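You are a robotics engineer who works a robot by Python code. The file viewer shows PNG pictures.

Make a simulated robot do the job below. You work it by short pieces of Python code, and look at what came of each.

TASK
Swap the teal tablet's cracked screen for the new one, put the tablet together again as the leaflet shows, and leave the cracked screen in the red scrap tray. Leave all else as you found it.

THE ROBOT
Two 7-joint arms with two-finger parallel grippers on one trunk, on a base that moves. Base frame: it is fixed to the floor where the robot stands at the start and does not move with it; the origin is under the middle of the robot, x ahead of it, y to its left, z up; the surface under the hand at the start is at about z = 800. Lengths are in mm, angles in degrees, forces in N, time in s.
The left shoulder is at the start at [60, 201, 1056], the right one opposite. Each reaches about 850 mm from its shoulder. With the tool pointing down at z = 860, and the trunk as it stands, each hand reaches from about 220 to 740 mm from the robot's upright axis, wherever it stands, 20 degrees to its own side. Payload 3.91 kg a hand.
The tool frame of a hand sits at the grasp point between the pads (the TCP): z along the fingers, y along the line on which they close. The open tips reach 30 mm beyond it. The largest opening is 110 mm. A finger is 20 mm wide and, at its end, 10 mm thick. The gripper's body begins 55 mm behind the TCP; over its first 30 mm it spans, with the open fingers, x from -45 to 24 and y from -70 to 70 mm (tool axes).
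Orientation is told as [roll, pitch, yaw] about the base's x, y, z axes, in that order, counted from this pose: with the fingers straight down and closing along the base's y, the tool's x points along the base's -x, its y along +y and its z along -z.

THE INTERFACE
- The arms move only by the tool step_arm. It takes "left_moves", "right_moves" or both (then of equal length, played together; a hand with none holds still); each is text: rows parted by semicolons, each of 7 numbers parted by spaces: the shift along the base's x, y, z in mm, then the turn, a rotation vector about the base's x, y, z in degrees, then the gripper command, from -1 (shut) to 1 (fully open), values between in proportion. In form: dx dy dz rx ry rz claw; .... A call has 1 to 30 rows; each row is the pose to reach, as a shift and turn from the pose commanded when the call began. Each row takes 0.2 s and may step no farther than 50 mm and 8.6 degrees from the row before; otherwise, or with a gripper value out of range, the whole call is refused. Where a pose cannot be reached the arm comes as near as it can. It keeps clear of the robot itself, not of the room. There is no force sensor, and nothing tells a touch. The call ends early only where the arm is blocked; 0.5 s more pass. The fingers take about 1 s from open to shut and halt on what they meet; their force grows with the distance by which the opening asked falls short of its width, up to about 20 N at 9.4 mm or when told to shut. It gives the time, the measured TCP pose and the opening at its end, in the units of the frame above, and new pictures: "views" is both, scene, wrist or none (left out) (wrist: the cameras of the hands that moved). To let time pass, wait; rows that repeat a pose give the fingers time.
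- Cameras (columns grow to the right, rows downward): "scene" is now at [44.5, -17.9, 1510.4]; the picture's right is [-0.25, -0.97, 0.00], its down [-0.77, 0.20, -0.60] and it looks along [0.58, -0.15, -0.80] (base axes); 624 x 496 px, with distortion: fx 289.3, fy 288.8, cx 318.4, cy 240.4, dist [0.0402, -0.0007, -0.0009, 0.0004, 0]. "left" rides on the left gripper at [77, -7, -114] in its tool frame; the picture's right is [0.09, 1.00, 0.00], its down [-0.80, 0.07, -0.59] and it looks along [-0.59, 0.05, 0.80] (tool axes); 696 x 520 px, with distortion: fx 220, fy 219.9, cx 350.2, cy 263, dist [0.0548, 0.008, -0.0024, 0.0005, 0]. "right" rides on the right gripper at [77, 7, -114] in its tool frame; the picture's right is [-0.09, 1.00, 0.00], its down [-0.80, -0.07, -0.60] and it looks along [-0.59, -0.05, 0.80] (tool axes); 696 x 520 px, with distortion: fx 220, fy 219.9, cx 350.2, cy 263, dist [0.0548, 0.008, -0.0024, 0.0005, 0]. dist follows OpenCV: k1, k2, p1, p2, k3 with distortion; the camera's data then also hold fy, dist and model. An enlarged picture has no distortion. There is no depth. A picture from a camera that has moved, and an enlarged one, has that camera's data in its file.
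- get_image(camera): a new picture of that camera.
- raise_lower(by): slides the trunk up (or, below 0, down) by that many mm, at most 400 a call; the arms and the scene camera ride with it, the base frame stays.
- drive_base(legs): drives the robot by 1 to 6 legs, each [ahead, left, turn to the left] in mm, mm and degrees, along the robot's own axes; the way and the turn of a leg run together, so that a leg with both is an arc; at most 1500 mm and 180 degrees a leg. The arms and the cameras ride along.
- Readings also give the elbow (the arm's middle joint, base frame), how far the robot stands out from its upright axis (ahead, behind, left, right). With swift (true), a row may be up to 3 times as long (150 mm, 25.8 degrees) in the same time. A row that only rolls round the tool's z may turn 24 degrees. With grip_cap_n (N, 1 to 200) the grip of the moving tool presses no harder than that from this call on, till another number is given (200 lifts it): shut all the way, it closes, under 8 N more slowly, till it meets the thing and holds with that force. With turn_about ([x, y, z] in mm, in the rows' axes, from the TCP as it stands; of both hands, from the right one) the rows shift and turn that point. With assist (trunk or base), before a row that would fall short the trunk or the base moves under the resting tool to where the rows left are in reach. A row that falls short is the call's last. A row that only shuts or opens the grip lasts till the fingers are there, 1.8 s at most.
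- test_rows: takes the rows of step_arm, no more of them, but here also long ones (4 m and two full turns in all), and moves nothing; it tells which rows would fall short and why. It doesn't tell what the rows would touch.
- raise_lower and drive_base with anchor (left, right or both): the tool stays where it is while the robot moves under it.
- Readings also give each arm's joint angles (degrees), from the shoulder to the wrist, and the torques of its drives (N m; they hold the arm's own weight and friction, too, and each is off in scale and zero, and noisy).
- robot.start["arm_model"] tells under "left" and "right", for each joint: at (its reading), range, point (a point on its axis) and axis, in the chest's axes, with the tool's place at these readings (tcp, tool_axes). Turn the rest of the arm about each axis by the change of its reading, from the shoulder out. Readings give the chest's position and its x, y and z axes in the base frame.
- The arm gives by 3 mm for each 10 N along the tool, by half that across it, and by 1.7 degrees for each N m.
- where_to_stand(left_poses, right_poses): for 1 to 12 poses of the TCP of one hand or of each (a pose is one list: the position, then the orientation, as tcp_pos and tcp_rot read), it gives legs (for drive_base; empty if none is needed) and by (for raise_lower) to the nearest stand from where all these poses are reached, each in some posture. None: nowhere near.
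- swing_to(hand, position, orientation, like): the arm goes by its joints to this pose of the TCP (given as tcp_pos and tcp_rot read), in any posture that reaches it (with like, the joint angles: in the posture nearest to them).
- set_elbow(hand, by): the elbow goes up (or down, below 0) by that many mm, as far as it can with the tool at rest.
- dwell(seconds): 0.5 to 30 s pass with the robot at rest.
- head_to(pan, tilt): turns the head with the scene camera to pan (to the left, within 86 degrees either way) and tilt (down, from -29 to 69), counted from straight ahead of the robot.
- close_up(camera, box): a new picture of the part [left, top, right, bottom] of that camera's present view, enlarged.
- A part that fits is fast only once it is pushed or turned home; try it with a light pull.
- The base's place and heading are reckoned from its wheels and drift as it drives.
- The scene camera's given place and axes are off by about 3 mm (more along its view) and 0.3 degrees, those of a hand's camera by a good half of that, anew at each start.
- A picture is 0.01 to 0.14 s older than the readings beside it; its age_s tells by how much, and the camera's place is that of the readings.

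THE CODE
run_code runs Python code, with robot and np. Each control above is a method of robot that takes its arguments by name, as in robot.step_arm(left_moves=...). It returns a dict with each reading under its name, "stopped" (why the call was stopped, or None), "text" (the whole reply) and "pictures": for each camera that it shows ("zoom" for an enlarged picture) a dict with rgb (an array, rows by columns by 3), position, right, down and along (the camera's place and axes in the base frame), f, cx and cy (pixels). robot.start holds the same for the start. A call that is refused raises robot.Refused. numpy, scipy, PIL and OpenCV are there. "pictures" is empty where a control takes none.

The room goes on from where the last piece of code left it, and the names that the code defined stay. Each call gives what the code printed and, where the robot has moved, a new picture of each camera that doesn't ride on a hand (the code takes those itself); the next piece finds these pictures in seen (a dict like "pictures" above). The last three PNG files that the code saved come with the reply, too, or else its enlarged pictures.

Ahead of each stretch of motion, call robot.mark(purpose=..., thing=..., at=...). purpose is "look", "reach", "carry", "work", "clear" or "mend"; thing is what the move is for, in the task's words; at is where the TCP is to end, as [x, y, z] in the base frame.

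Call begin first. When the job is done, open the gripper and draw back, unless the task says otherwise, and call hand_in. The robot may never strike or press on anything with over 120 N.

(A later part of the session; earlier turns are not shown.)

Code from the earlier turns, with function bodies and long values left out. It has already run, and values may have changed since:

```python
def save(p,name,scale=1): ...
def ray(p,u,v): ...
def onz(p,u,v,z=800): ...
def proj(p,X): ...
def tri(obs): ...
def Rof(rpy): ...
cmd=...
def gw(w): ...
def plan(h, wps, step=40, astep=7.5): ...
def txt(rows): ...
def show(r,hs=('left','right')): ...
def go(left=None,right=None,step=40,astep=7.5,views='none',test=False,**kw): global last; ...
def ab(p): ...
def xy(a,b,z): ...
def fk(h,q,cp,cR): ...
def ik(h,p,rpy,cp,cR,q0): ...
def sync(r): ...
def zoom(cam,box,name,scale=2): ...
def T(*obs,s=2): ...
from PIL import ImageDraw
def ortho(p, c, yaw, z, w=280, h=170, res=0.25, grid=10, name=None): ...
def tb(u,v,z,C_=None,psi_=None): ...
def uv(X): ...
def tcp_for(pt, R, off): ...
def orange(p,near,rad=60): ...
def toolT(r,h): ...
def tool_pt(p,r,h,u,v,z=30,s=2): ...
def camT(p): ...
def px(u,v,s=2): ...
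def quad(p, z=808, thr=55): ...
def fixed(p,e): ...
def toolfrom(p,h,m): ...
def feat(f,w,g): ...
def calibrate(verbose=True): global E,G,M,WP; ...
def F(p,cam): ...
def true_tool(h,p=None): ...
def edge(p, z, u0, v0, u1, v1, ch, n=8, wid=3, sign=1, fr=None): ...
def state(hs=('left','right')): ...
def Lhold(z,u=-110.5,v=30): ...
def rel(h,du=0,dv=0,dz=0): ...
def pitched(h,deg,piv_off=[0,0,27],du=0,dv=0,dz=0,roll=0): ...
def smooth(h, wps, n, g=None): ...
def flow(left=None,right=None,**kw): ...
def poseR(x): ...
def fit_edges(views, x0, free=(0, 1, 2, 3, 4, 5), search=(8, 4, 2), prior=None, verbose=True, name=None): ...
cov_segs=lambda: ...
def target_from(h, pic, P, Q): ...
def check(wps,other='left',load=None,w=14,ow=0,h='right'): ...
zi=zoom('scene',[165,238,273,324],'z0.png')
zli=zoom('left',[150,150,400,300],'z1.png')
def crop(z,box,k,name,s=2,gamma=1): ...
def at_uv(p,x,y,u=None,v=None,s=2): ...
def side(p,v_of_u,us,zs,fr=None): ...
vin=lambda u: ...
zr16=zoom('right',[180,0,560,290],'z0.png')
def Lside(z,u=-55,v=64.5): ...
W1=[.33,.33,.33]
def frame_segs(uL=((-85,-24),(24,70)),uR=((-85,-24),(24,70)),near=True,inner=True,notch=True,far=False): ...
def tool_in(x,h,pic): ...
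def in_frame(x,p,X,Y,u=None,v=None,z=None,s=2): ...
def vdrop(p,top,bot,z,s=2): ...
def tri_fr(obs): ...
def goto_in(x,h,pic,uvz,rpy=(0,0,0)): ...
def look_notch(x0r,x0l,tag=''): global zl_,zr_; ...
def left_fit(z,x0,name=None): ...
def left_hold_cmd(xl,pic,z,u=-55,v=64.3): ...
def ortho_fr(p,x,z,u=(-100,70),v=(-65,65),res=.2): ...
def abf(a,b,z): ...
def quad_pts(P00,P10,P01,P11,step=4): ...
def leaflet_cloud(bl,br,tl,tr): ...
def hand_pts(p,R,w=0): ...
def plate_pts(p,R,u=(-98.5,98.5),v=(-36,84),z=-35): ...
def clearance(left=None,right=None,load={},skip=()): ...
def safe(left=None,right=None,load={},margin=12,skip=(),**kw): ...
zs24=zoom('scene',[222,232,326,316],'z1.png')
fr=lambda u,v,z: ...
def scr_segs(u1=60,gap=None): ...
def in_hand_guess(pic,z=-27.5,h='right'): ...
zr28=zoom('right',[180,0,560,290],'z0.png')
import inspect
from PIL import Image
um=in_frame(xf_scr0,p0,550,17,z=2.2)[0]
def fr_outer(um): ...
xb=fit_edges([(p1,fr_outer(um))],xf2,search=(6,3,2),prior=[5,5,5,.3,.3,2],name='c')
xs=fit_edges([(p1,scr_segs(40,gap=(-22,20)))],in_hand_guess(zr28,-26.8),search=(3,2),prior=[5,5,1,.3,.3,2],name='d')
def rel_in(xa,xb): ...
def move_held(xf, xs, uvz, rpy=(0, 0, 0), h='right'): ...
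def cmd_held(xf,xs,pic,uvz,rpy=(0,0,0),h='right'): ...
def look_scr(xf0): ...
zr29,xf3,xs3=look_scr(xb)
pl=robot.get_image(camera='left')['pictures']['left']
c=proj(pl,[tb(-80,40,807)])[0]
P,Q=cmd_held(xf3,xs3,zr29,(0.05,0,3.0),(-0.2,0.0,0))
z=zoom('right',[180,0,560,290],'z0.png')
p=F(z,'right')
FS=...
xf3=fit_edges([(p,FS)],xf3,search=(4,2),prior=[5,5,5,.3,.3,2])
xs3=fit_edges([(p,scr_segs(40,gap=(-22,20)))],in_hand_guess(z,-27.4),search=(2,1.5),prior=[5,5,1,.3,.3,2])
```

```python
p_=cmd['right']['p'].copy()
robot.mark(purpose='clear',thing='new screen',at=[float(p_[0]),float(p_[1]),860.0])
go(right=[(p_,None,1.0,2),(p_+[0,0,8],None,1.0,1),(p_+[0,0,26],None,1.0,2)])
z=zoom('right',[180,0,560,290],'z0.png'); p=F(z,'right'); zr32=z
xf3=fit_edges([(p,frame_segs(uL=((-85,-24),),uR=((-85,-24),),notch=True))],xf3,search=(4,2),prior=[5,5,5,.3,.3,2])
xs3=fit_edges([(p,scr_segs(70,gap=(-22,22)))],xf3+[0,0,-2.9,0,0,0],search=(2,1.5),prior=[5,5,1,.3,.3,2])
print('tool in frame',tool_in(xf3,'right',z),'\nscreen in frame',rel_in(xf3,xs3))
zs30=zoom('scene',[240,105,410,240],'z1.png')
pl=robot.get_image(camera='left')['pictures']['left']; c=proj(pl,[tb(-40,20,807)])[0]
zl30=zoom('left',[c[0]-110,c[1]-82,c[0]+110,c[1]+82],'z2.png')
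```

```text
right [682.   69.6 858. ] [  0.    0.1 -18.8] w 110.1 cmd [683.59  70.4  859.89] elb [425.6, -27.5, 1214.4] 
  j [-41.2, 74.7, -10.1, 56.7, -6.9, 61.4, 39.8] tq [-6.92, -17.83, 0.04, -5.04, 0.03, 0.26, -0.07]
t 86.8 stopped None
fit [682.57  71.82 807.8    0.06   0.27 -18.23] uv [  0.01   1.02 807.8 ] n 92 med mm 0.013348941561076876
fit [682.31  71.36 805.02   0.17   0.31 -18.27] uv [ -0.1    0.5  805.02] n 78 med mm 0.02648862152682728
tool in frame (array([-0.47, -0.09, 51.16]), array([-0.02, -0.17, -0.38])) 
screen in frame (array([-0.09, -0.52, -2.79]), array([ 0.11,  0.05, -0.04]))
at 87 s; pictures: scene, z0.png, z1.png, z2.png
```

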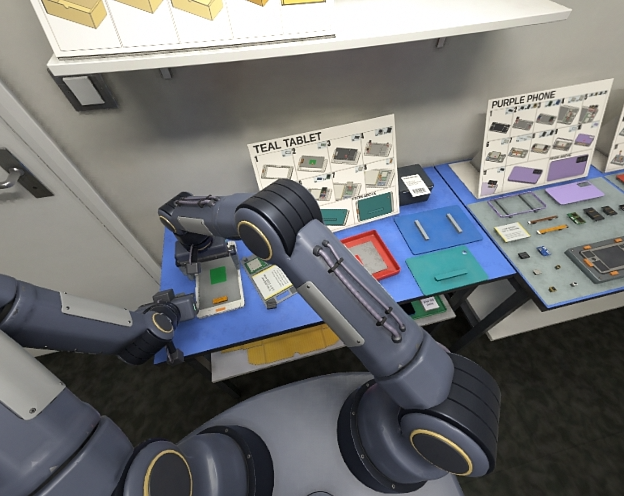

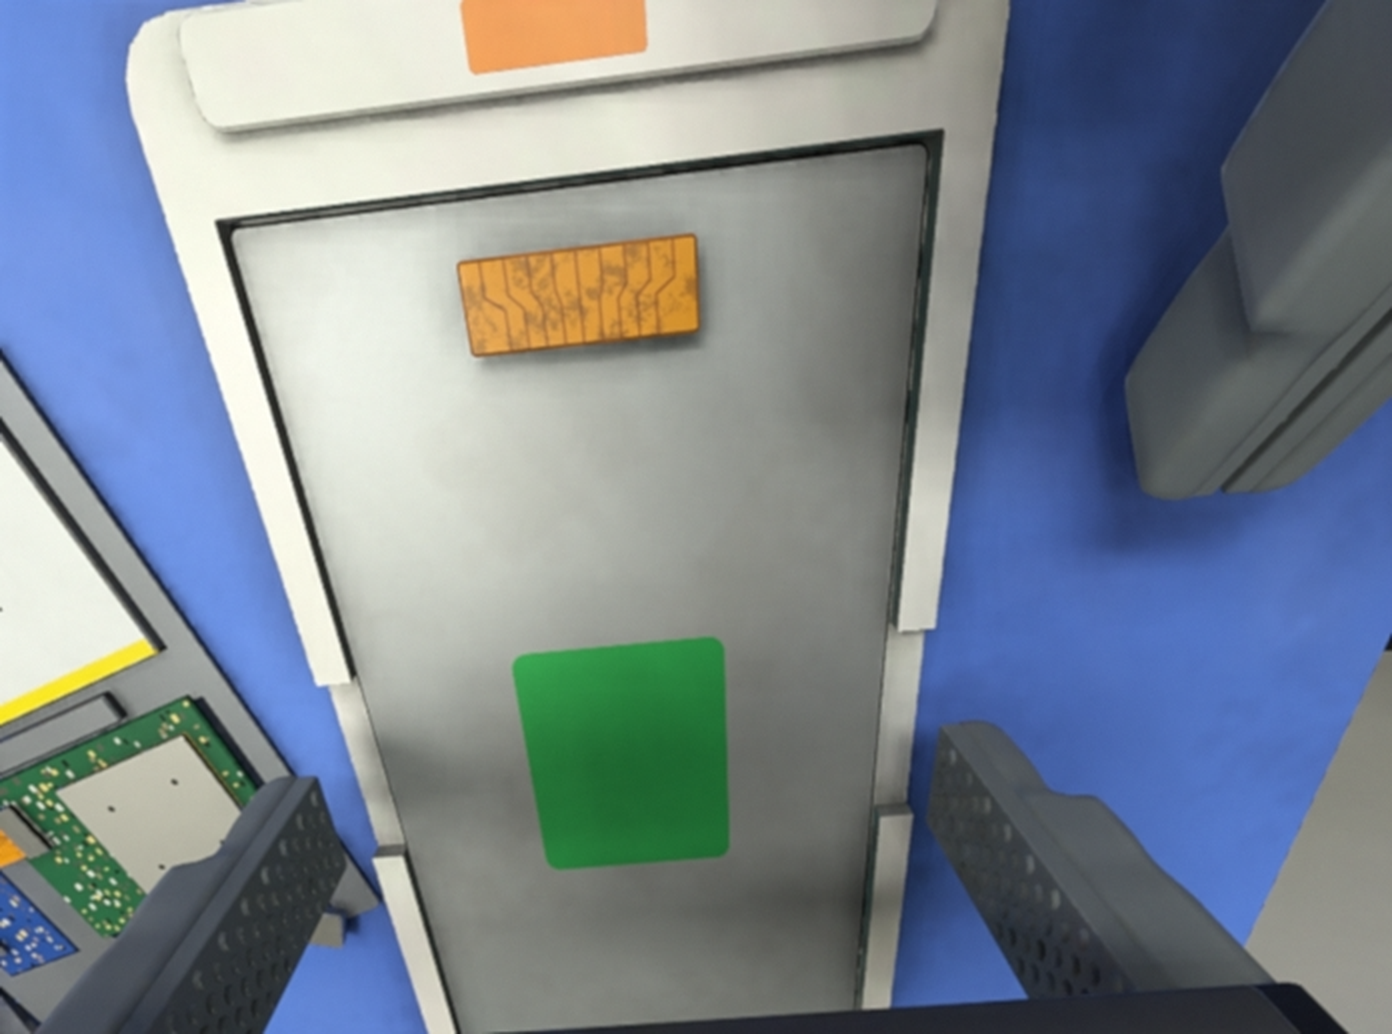

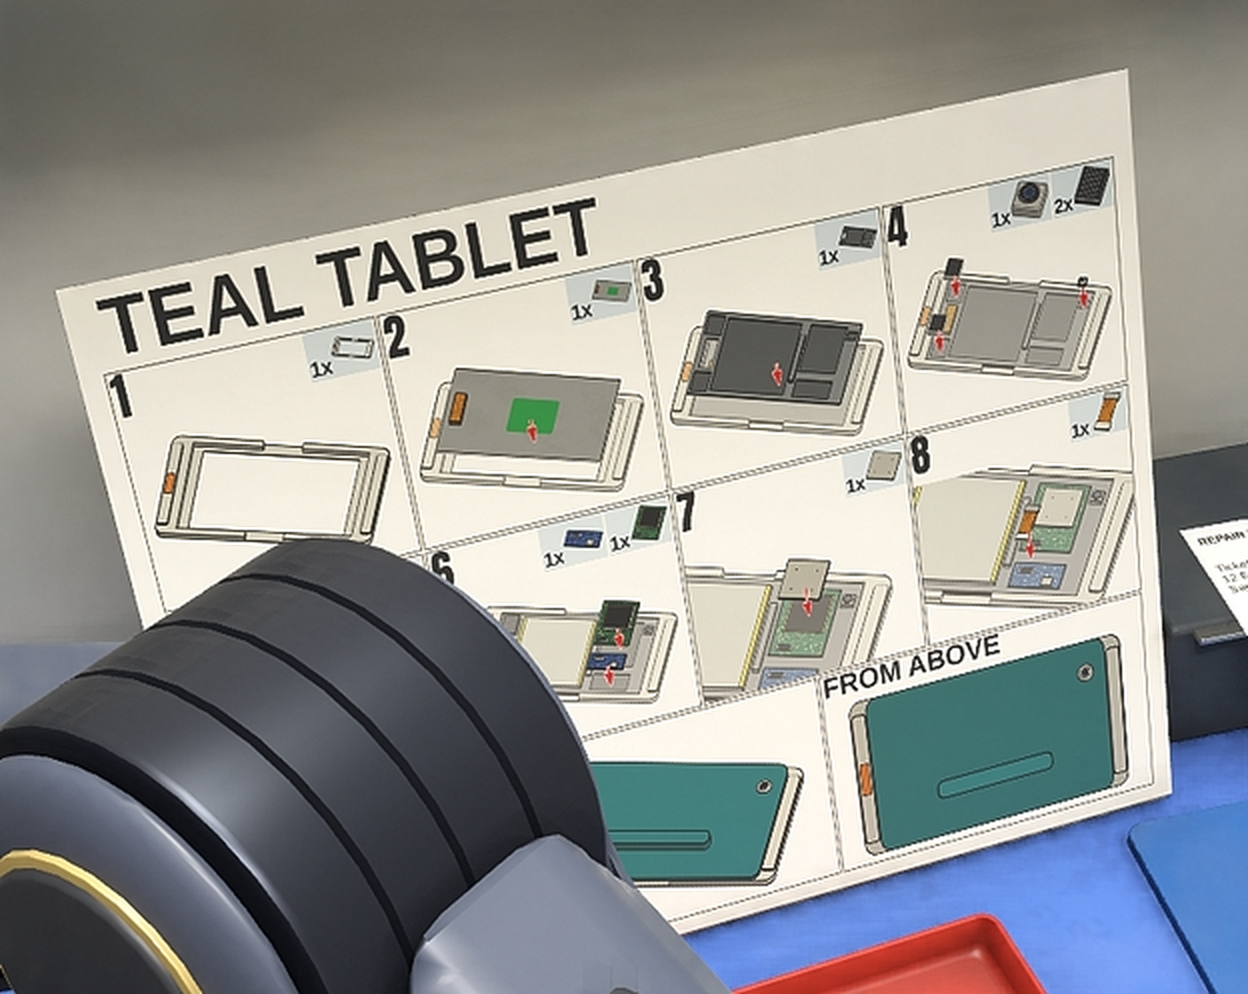

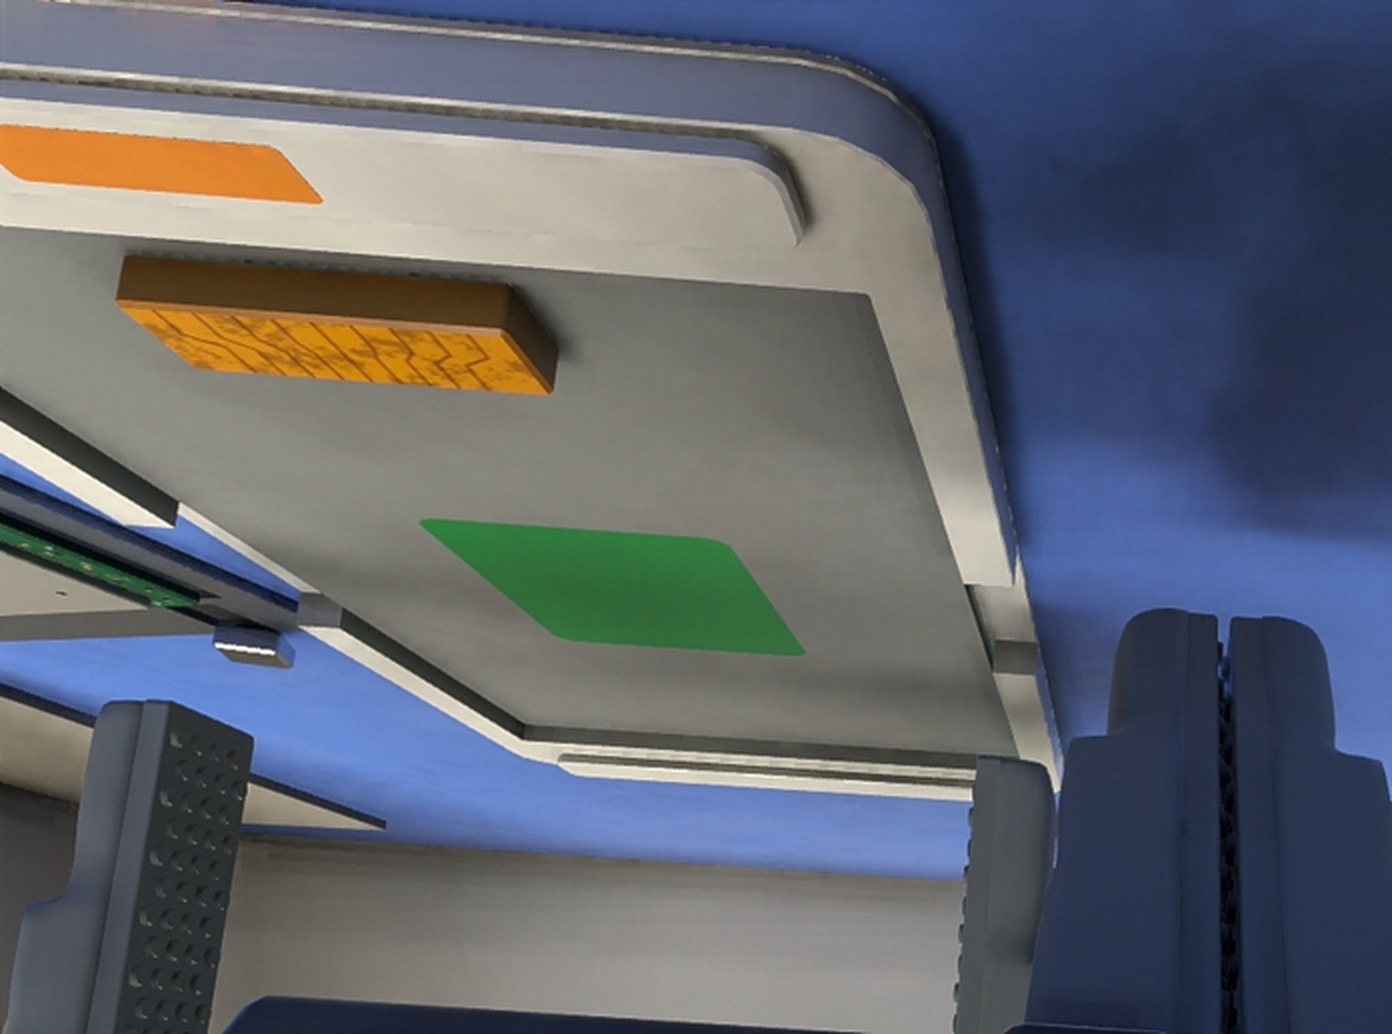

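```python
C=xf3[:2].copy(); psi=float(xf3[5]); print(C,psi,type(C))
pl=robot.get_image(camera='left')['pictures']['left']; pr=robot.get_image(camera='right')['pictures']['right']
cm=xy(668,217,803)
c=proj(pl,[cm])[0]; zl31=zoom('left',[c[0]-30,c[1]-22,c[0]+30,c[1]+22],'z0.png')
c=proj(pr,[xy(600,160,803)])[0]; print(c); zr33=zoom('right',[60,60,330,280],'z1.png')
zs31=zoom('scene',[222,232,326,316],'z2.png')
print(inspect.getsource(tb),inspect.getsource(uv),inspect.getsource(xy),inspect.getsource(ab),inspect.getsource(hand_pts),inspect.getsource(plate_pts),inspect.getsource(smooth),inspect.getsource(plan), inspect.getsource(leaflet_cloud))
```

```text
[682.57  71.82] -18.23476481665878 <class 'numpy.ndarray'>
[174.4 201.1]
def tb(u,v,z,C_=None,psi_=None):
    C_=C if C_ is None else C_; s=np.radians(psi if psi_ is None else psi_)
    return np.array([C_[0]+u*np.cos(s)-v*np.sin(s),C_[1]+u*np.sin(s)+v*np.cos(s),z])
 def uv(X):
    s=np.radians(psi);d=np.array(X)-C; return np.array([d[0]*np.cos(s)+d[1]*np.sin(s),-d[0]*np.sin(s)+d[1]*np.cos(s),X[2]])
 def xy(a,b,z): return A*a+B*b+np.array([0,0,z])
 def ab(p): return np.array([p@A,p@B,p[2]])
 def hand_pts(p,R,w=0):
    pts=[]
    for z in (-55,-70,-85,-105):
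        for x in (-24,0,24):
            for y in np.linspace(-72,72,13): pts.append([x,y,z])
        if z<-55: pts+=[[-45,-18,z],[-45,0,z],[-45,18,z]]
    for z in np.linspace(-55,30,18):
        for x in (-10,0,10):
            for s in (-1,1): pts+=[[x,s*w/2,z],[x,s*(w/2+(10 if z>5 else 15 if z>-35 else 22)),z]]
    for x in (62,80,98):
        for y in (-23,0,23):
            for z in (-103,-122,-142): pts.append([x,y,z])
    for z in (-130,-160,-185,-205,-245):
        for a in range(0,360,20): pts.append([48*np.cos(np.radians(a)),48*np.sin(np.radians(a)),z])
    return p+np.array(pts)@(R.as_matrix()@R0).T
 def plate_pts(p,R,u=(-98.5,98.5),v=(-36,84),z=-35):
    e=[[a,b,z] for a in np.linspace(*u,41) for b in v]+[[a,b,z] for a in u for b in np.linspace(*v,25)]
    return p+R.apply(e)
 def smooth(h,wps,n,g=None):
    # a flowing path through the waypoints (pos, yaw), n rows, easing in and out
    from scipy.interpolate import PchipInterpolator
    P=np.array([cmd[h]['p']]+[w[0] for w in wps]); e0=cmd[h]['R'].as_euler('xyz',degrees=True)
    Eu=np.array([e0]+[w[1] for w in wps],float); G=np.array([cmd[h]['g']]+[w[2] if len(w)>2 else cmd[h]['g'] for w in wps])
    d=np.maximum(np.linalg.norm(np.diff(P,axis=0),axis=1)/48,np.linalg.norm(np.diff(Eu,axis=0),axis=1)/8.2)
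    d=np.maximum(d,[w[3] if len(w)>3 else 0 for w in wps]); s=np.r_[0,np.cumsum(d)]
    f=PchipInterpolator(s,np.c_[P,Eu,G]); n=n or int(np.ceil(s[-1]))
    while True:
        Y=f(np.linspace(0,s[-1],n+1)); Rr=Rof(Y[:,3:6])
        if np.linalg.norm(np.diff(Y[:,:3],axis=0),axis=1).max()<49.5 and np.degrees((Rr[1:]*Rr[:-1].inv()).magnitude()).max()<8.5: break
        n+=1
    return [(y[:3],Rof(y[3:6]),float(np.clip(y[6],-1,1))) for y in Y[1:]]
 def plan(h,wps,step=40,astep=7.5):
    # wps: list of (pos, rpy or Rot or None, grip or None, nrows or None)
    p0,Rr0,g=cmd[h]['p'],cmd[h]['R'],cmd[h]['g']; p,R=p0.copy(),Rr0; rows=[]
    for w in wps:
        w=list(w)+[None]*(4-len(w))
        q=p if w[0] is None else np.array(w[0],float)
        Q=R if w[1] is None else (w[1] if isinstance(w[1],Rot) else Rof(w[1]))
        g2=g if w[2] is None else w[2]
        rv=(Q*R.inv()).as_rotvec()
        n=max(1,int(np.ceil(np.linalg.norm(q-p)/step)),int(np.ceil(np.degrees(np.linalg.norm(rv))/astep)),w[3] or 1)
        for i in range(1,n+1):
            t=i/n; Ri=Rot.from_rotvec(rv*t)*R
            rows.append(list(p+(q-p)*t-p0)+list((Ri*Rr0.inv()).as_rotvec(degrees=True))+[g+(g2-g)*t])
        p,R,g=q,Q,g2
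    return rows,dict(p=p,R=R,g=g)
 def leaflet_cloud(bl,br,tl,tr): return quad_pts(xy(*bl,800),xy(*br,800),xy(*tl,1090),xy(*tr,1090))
at 87 s; pictures: z0.png, z1.png, z2.png
```

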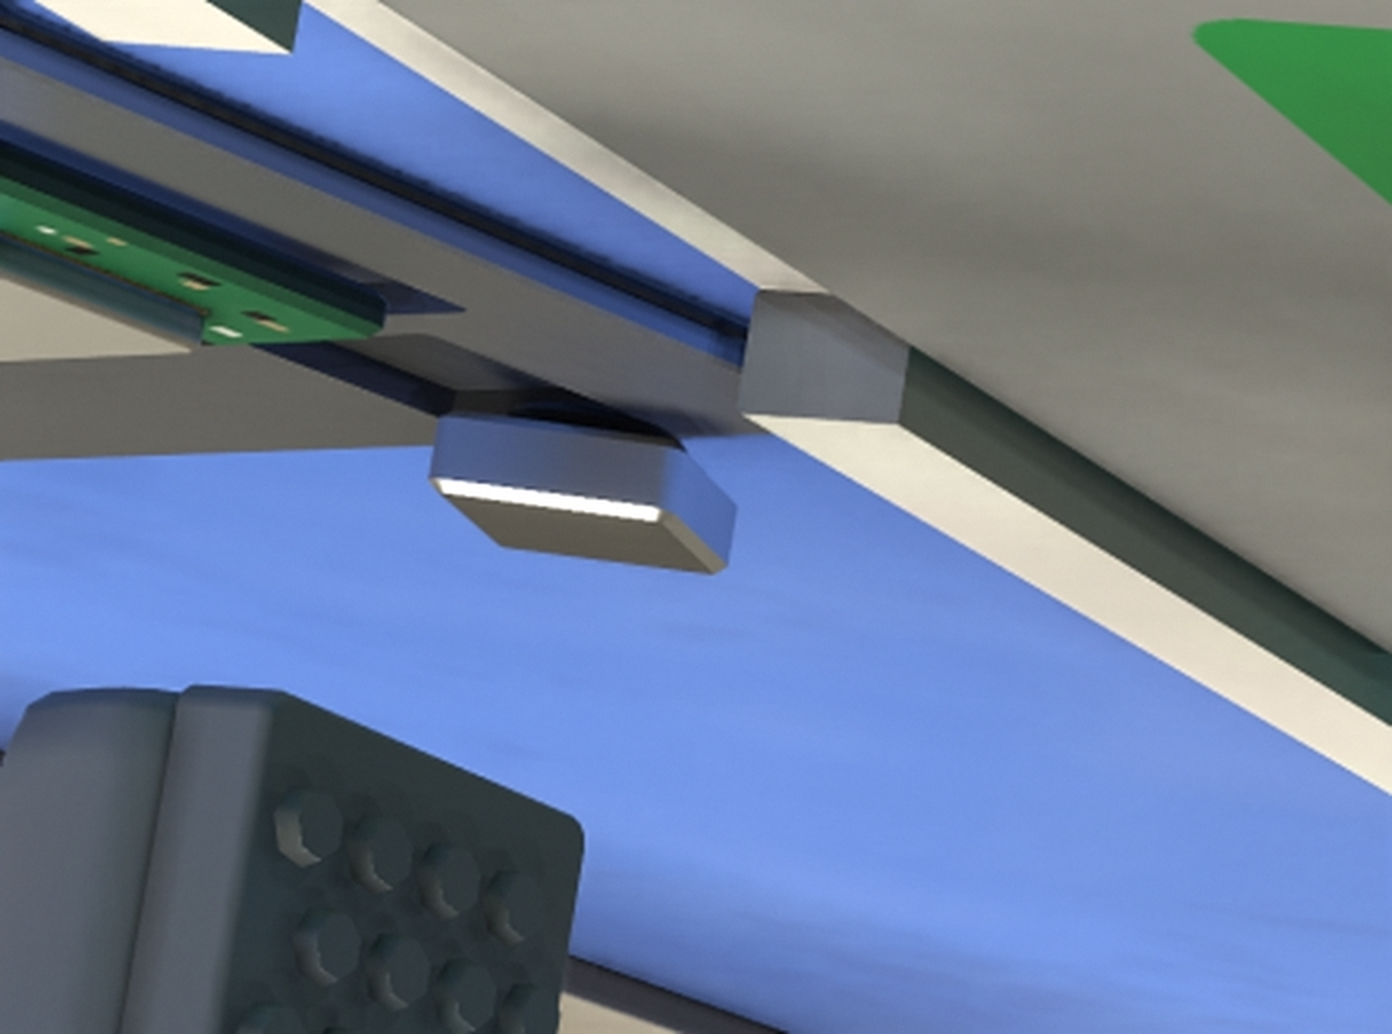

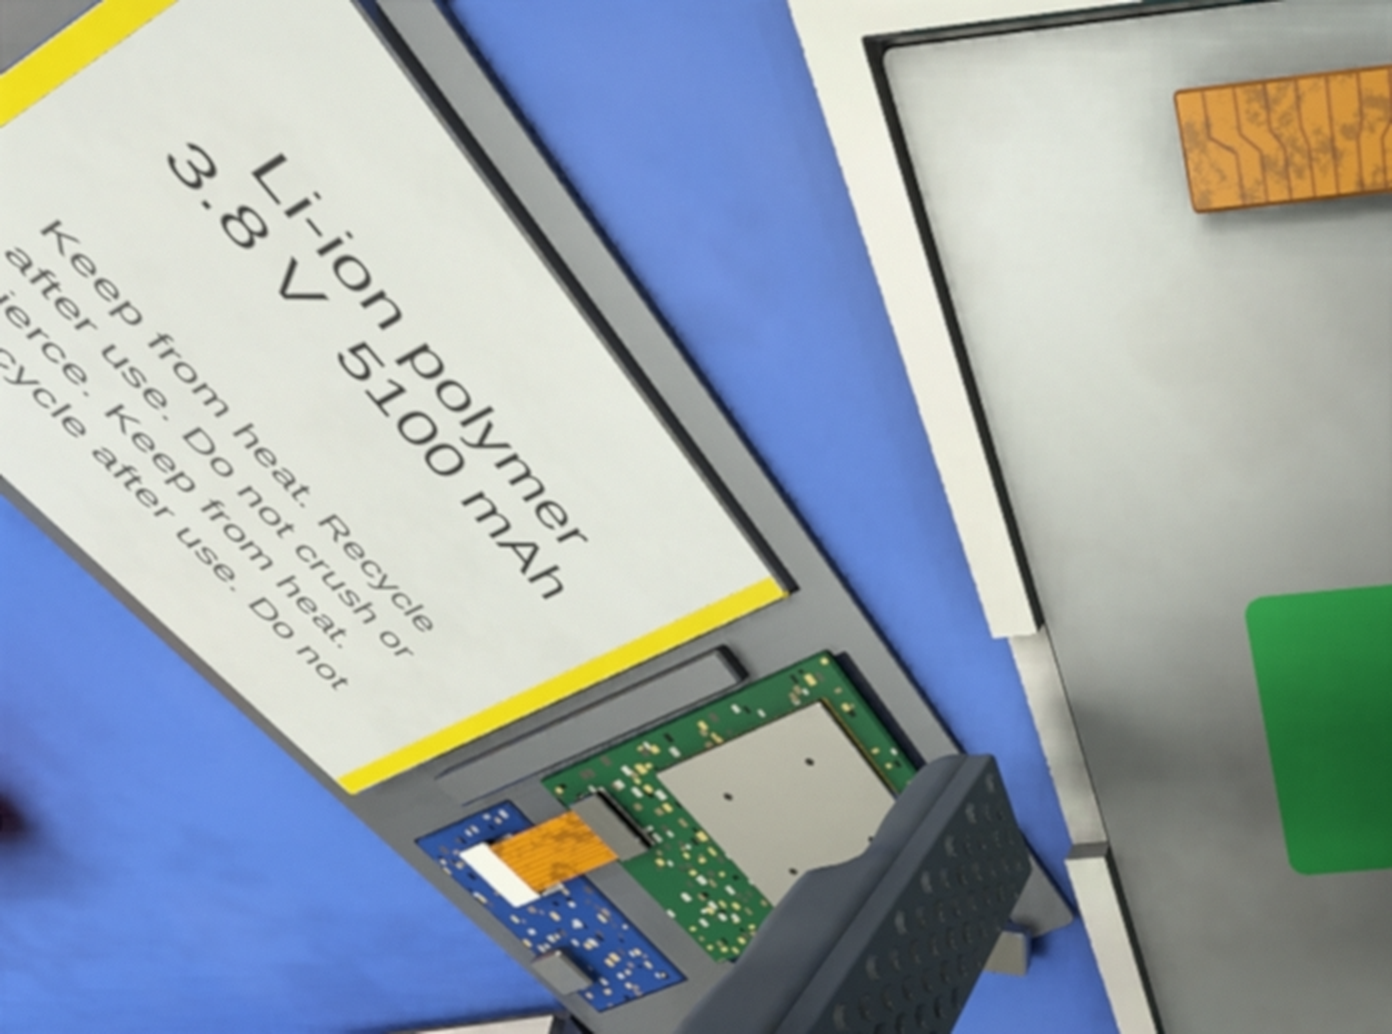

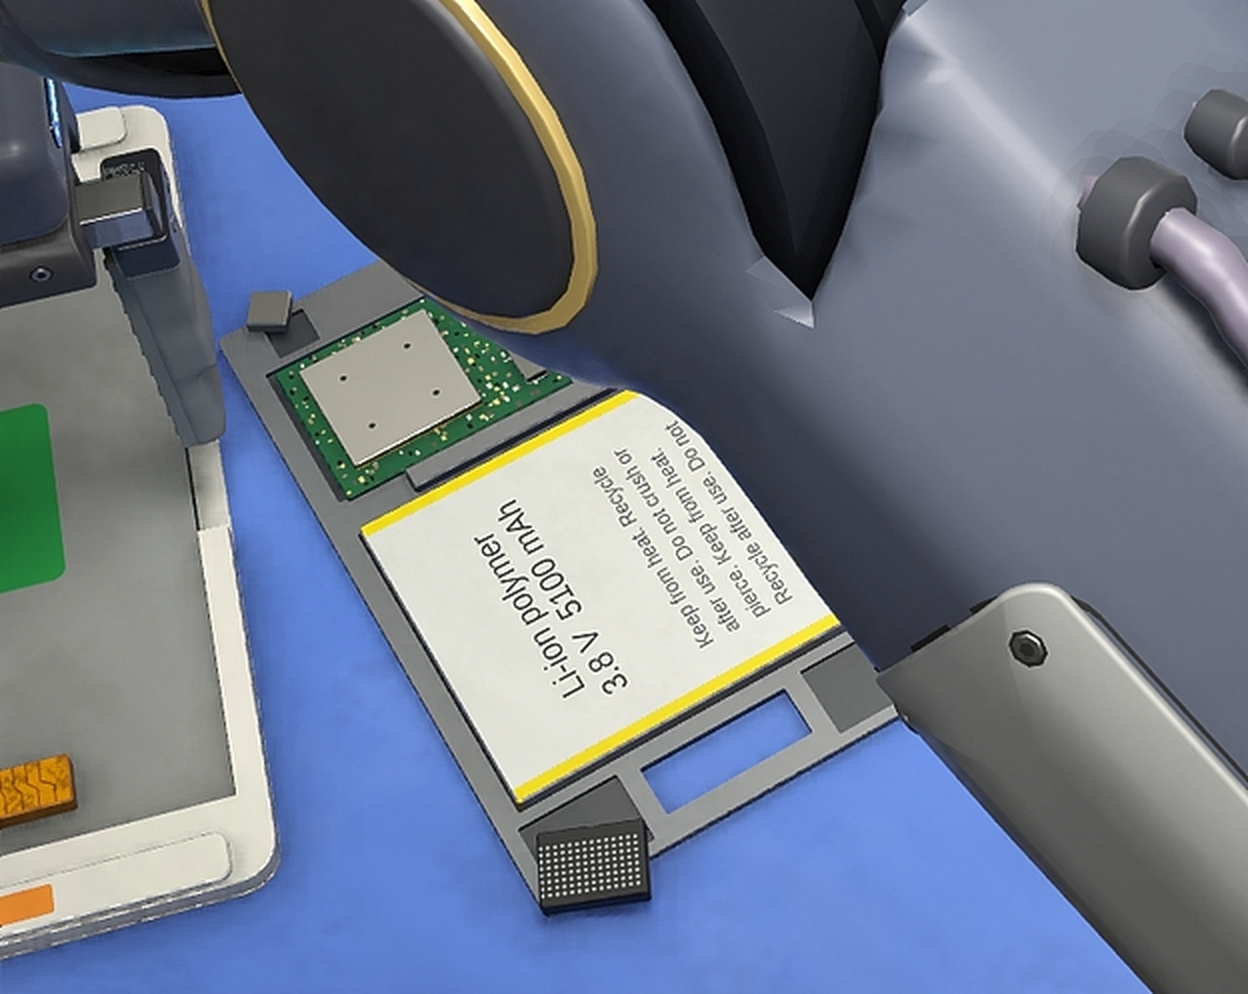

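```python
save(zi,'a0.png',2); save(zr16,'a1.png',2); save(zli,'a2.png',2)
for k in ['zi','zr16','zli','zr15','zli2','zl16','zr11','zr12','zr13','zr14','zr_mid0','zr_mid1','zr17','zr18']:
    z=globals()[k]; print(k,uv(np.array(z['position'])),round(z['f']),z['rgb'].shape)
```

```text
Traceback (most recent call last):
  File "code77", line 3, in <module>
    z=globals()[k]; print(k,uv(np.array(z['position'])),round(z['f']),z['rgb'].shape)
                            ~~^^^^^^^^^^^^^^^^^^^^^^^^^
  File "code13", line 7, in uv
    s=np.radians(psi);d=np.array(X)-C; return np.array([d[0]*np.cos(s)+d[1]*np.sin(s),-d[0]*np.sin(s)+d[1]*np.cos(s),X[2]])
                        ~~~~~~~~~~~^~
ValueError: operands could not be broadcast together with shapes (3,) (2,)
at 87 s; pictures: a0.png, a1.png, a2.png
```

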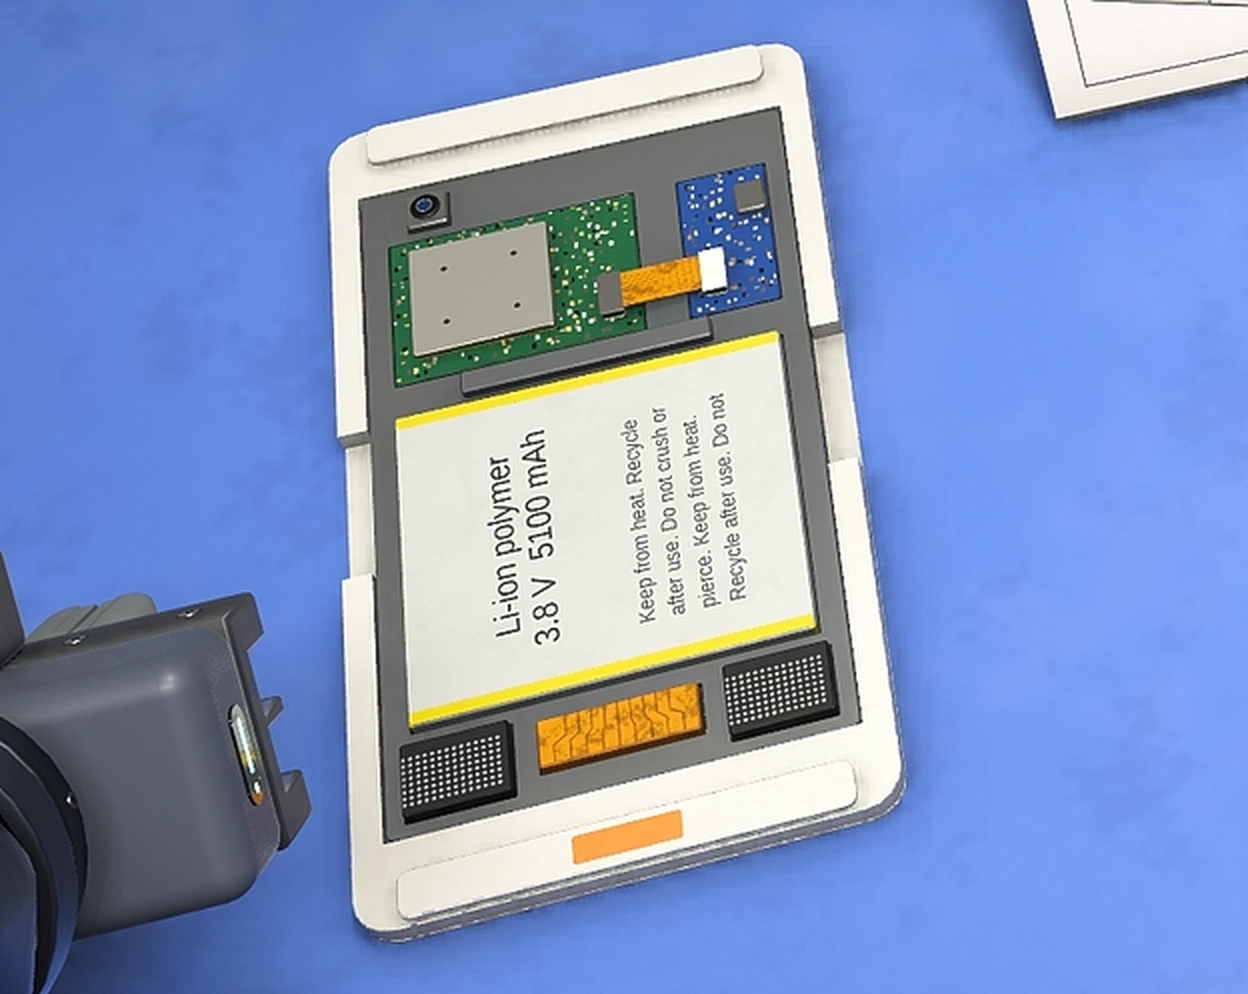

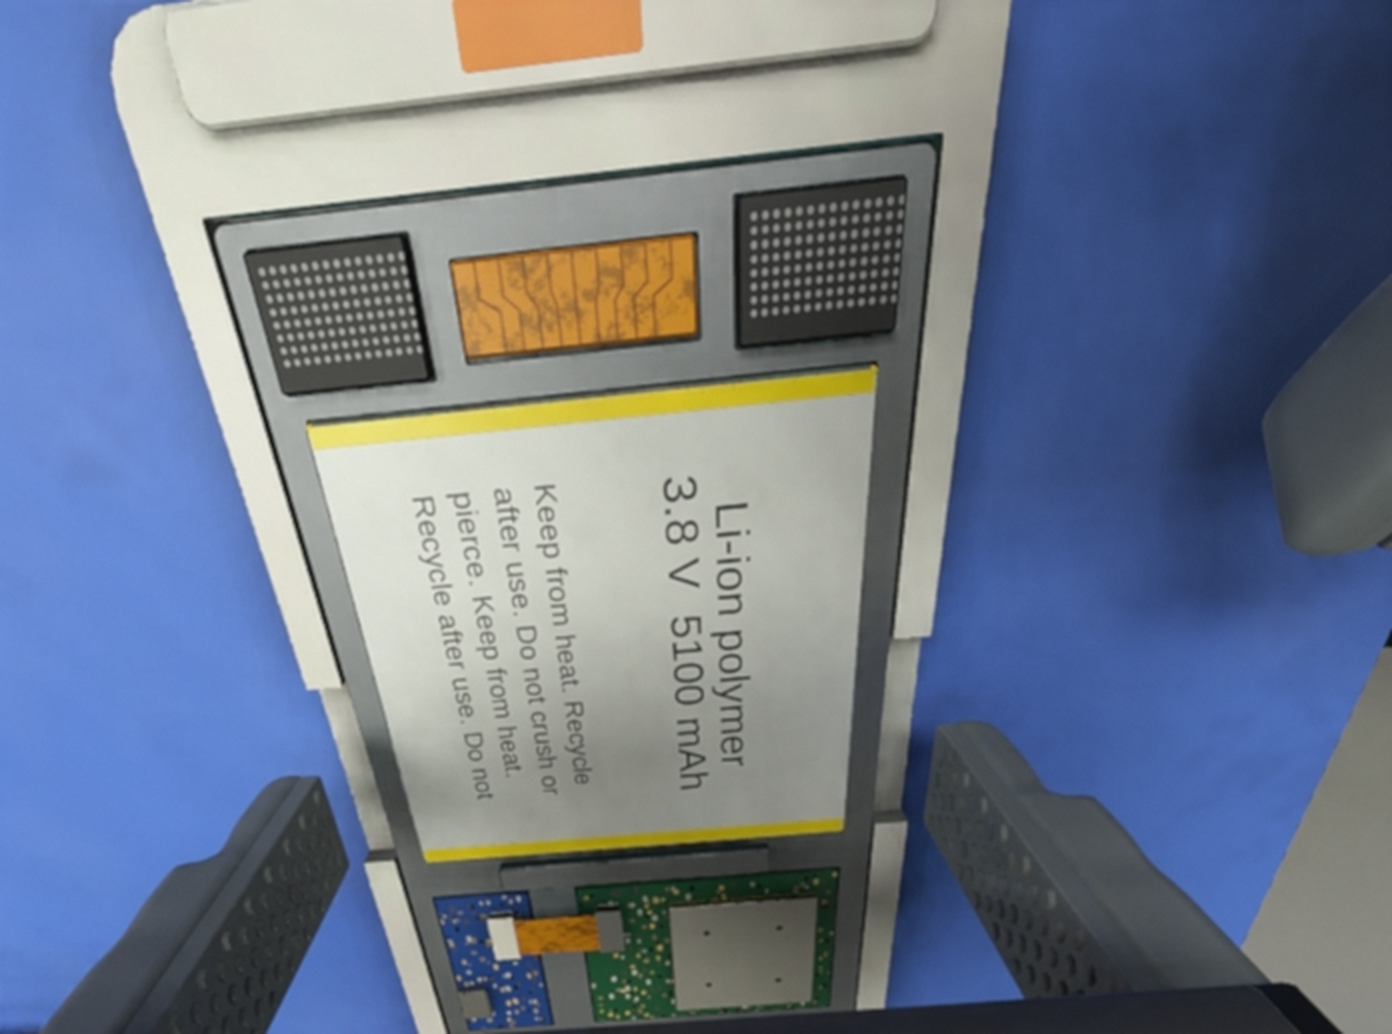

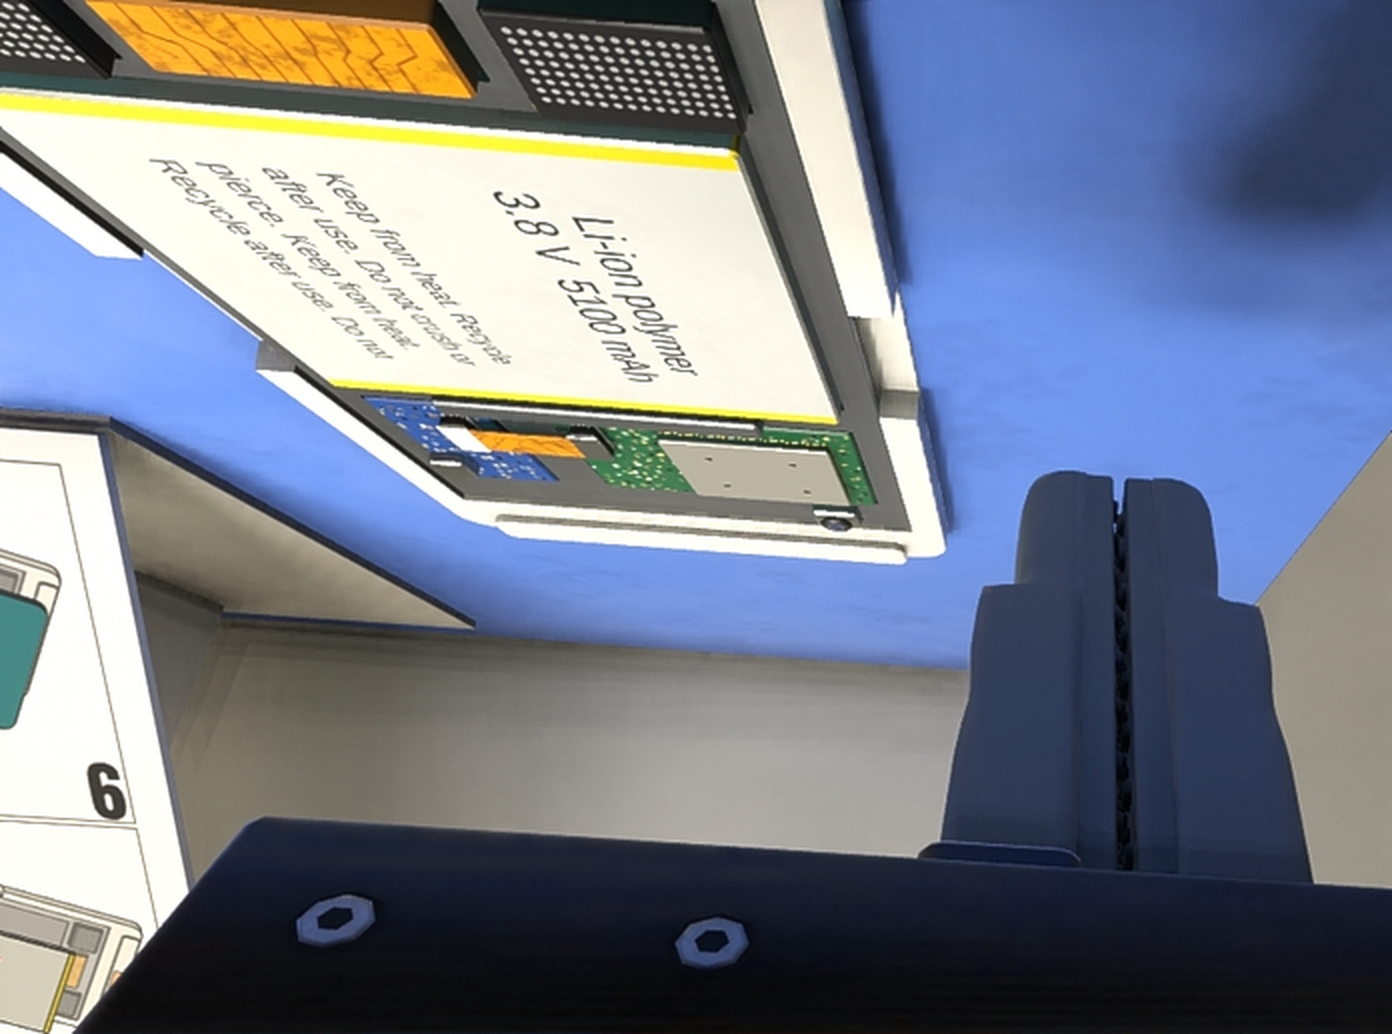

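```python
C=np.array([xf3[0],xf3[1],0.])
for k in ['zi','zr16','zli','zr15','zli2','zl16','zr11','zr12','zr13','zr14','zr_mid0','zr_mid1','zr17','zr18','zs24','zs23','zs22','zs21','zs25','zs26','zs27','zs28','zr21','zr22','zl21','zl22','z23','zt2']:
    z=globals()[k]; print(k,uv(np.array(z['position'])),round(z['f']),z['rgb'].shape)
print(E.keys(), M)
save(zs24,'a0.png',2); crop(zi,[380,170,500,260],16,'a1.png'); crop(zi,[570,220,760,340],12,'a2.png')
```

```text
zi [-473.5  -157.07 1510.9 ] 1672 (497, 624, 3)
zr16 [-80.02   6.79 970.4 ] 420 (517, 696, 3)
zli [-206.86   88.5   898.8 ] 635 (517, 696, 3)
zr15 [-169.76 -545.32  952.2 ] 624 (517, 696, 3)
zli2 [-206.86   88.5   898.8 ] 1336 (517, 696, 3)
zl16 [-206.38   89.29  898.7 ] 1336 (517, 696, 3)
zr11 [-259.5  -615.21  953.4 ] 430 (517, 696, 3)
zr12 [-115.91  -49.16  973.3 ] 449 (517, 696, 3)
zr13 [-110.06  -47.12  956.2 ] 449 (517, 696, 3)
zr14 [-169.76 -545.32  952.2 ] 368 (517, 696, 3)
zr_mid0 [-77.18   5.2  949.4 ] 420 (517, 696, 3)
zr_mid1 [-76.64   4.53 947.4 ] 420 (517, 696, 3)
zr17 [-77.3    5.89 955.4 ] 420 (517, 696, 3)
zr18 [-77.3    5.89 955.4 ] 1143 (517, 696, 3)
zs24 [-472.99 -156.06 1510.9 ] 1711 (497, 624, 3)
zs23 [-473.12 -155.36 1510.9 ] 905 (497, 624, 3)
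zs22 [-473.12 -155.36 1510.9 ] 1741 (497, 624, 3)
zs21 [-473.12 -155.36 1510.9 ] 1693 (497, 624, 3)
zs25 [-472.99 -156.06 1510.9 ] 1693 (497, 624, 3)
zs26 [-473.44 -155.99 1511.  ] 1677 (497, 624, 3)
zs27 [-472.97 -157.1  1510.9 ] 1440 (497, 624, 3)
zs28 [-472.84 -157.17 1510.8 ] 1440 (497, 624, 3)
zr21 [-118.77 -150.43  949.4 ] 420 (517, 696, 3)
zr22 [-73.76   4.74 958.  ] 496 (517, 696, 3)
zl21 [-206.89   79.33  877.3 ] 453 (517, 696, 3)
zl22 [-206.89   79.33  877.3 ] 972 (517, 696, 3)
z23 [-470.48 -153.95 1510.8 ] 905 (497, 624, 3)
zt2 [-470.61 -155.46 1510.2 ] 289 (496, 624, 3)
dict_keys(['scene', 'left', 'right']) {'left': array([0.87, 0.58, 1.25, 0.05, 0.12, 0.05]), 'right': array([ 0.38, -0.79, -0.22,  0.08, -0.02,  0.02])}
at 87 s; pictures: a0.png, a1.png, a2.png
```

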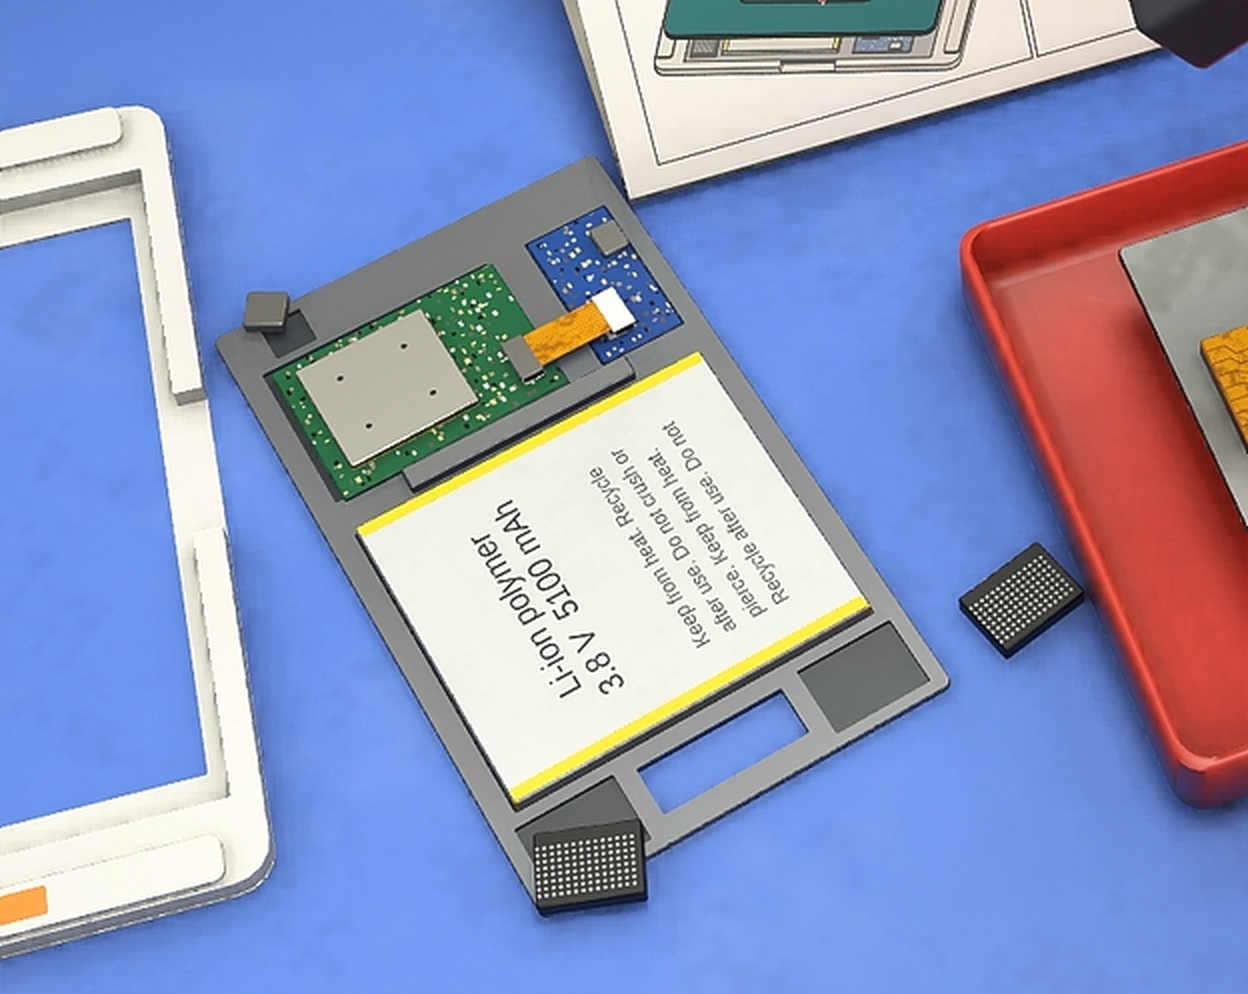

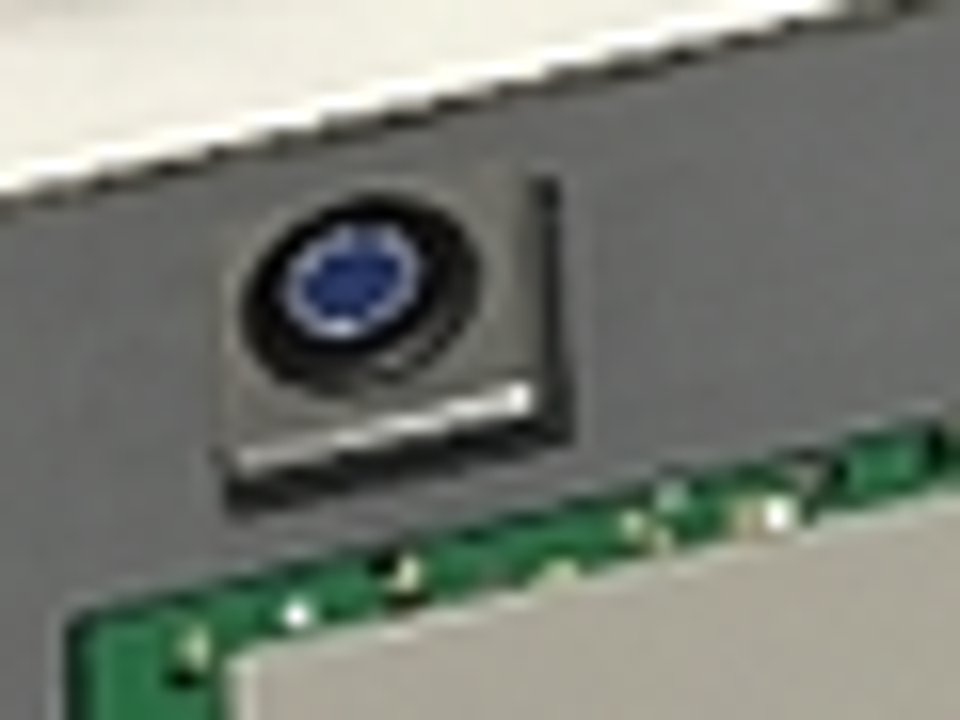

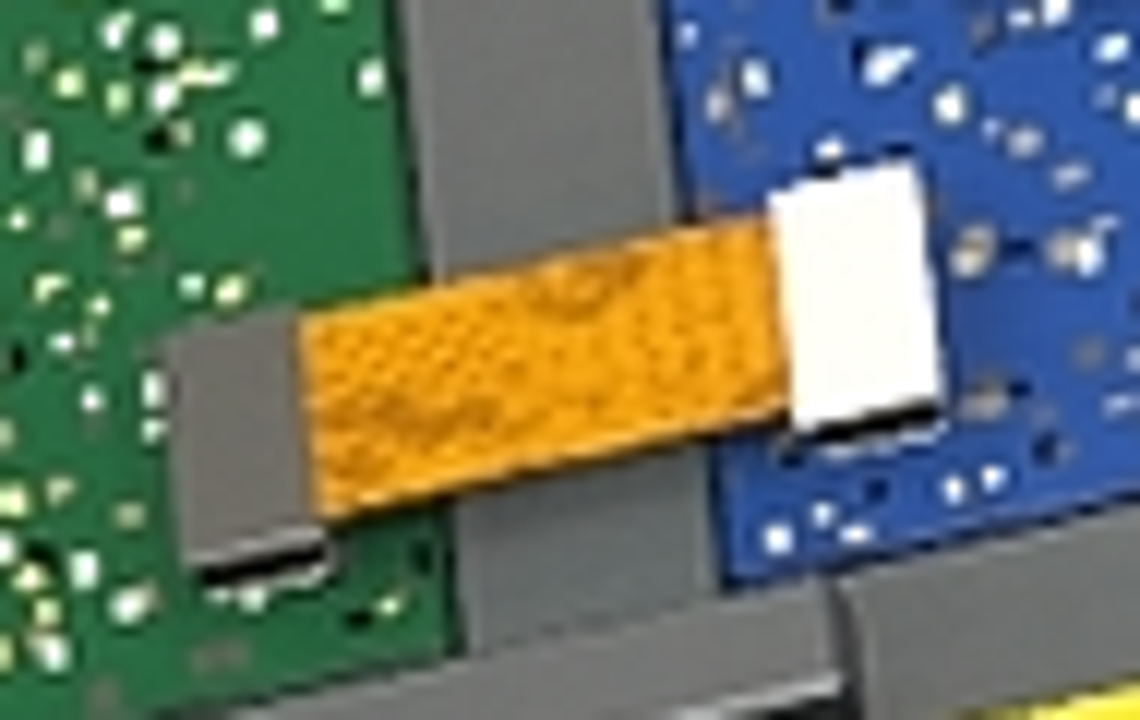

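```python
PW,PL=52.55,89.65
BR=[-1,0,1]  # blue table against the grey plate
def plate_segs(L=((-60,80),),Rr=((-80,60),),near=(-45,10),far=(-45,20)):
    S=[]
    for a,b in L: S.append(((a,PW,0),(b,PW,0),BR,1))
    for a,b in Rr: S.append(((b,-PW,0),(a,-PW,0),BR,1))
    if near: S.append(((-PL,near[0],0),(-PL,near[1],0),BR,1))
    if far: S.append(((PL,far[1],0),(PL,far[0],0),BR,1))
    return S
x0=np.r_[xy(589,153,802.1),0,0,-2.4]
xp_s=fit_edges([(F(zs24,'scene'),plate_segs())],x0,free=(0,1,5),search=(10,5,2),name='b')
ps=F(zs24,'scene')
def ofr(p,x,z,u,v,res,name,grid=5):
    im=ortho_fr(p,x,z,u,v,res); I=Image.fromarray(im); d=ImageDraw.Draw(I,'RGBA')
    if grid:
        for a in np.arange(np.ceil(u[0]/grid)*grid,u[1],grid):
            X=(a-u[0])/res; d.line([X,0,X,I.height],fill=(255,0,0,90 if a%(2*grid)==0 else 35)); 
            if a%(2*grid)==0: d.text((X+2,2),str(int(a)),fill=(255,255,0))
        for b in np.arange(np.ceil(v[0]/grid)*grid,v[1],grid):
            Y=(v[1]-b)/res; d.line([0,Y,I.width,Y],fill=(255,0,0,90 if b%(2*grid)==0 else 35))
            if b%(2*grid)==0: d.text((2,Y+1),str(int(b)),fill=(255,255,0))
    I.save(name); return im
ofr(ps,xp_s,0,(-115,115),(-100,85),.16,'a0.png')
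for k in ('left','right'):
    for j in robot.start['arm_model'][k]['joints'] if 'joints' in robot.start['arm_model'][k] else []: print(k,j['range'])
print(robot.start['arm_model']['right'].keys())
```

```text
fit [606.28 -50.86 802.1    0.     0.    -1.85] uv [ -34.08 -140.39  802.1 ] n 99 med mm 0.12483199919796299
dict_keys(['at', 'range', 'point', 'axis', 'slides', 'tcp', 'tool_axes'])
at 87 s; pictures: b0.png, a0.png
```

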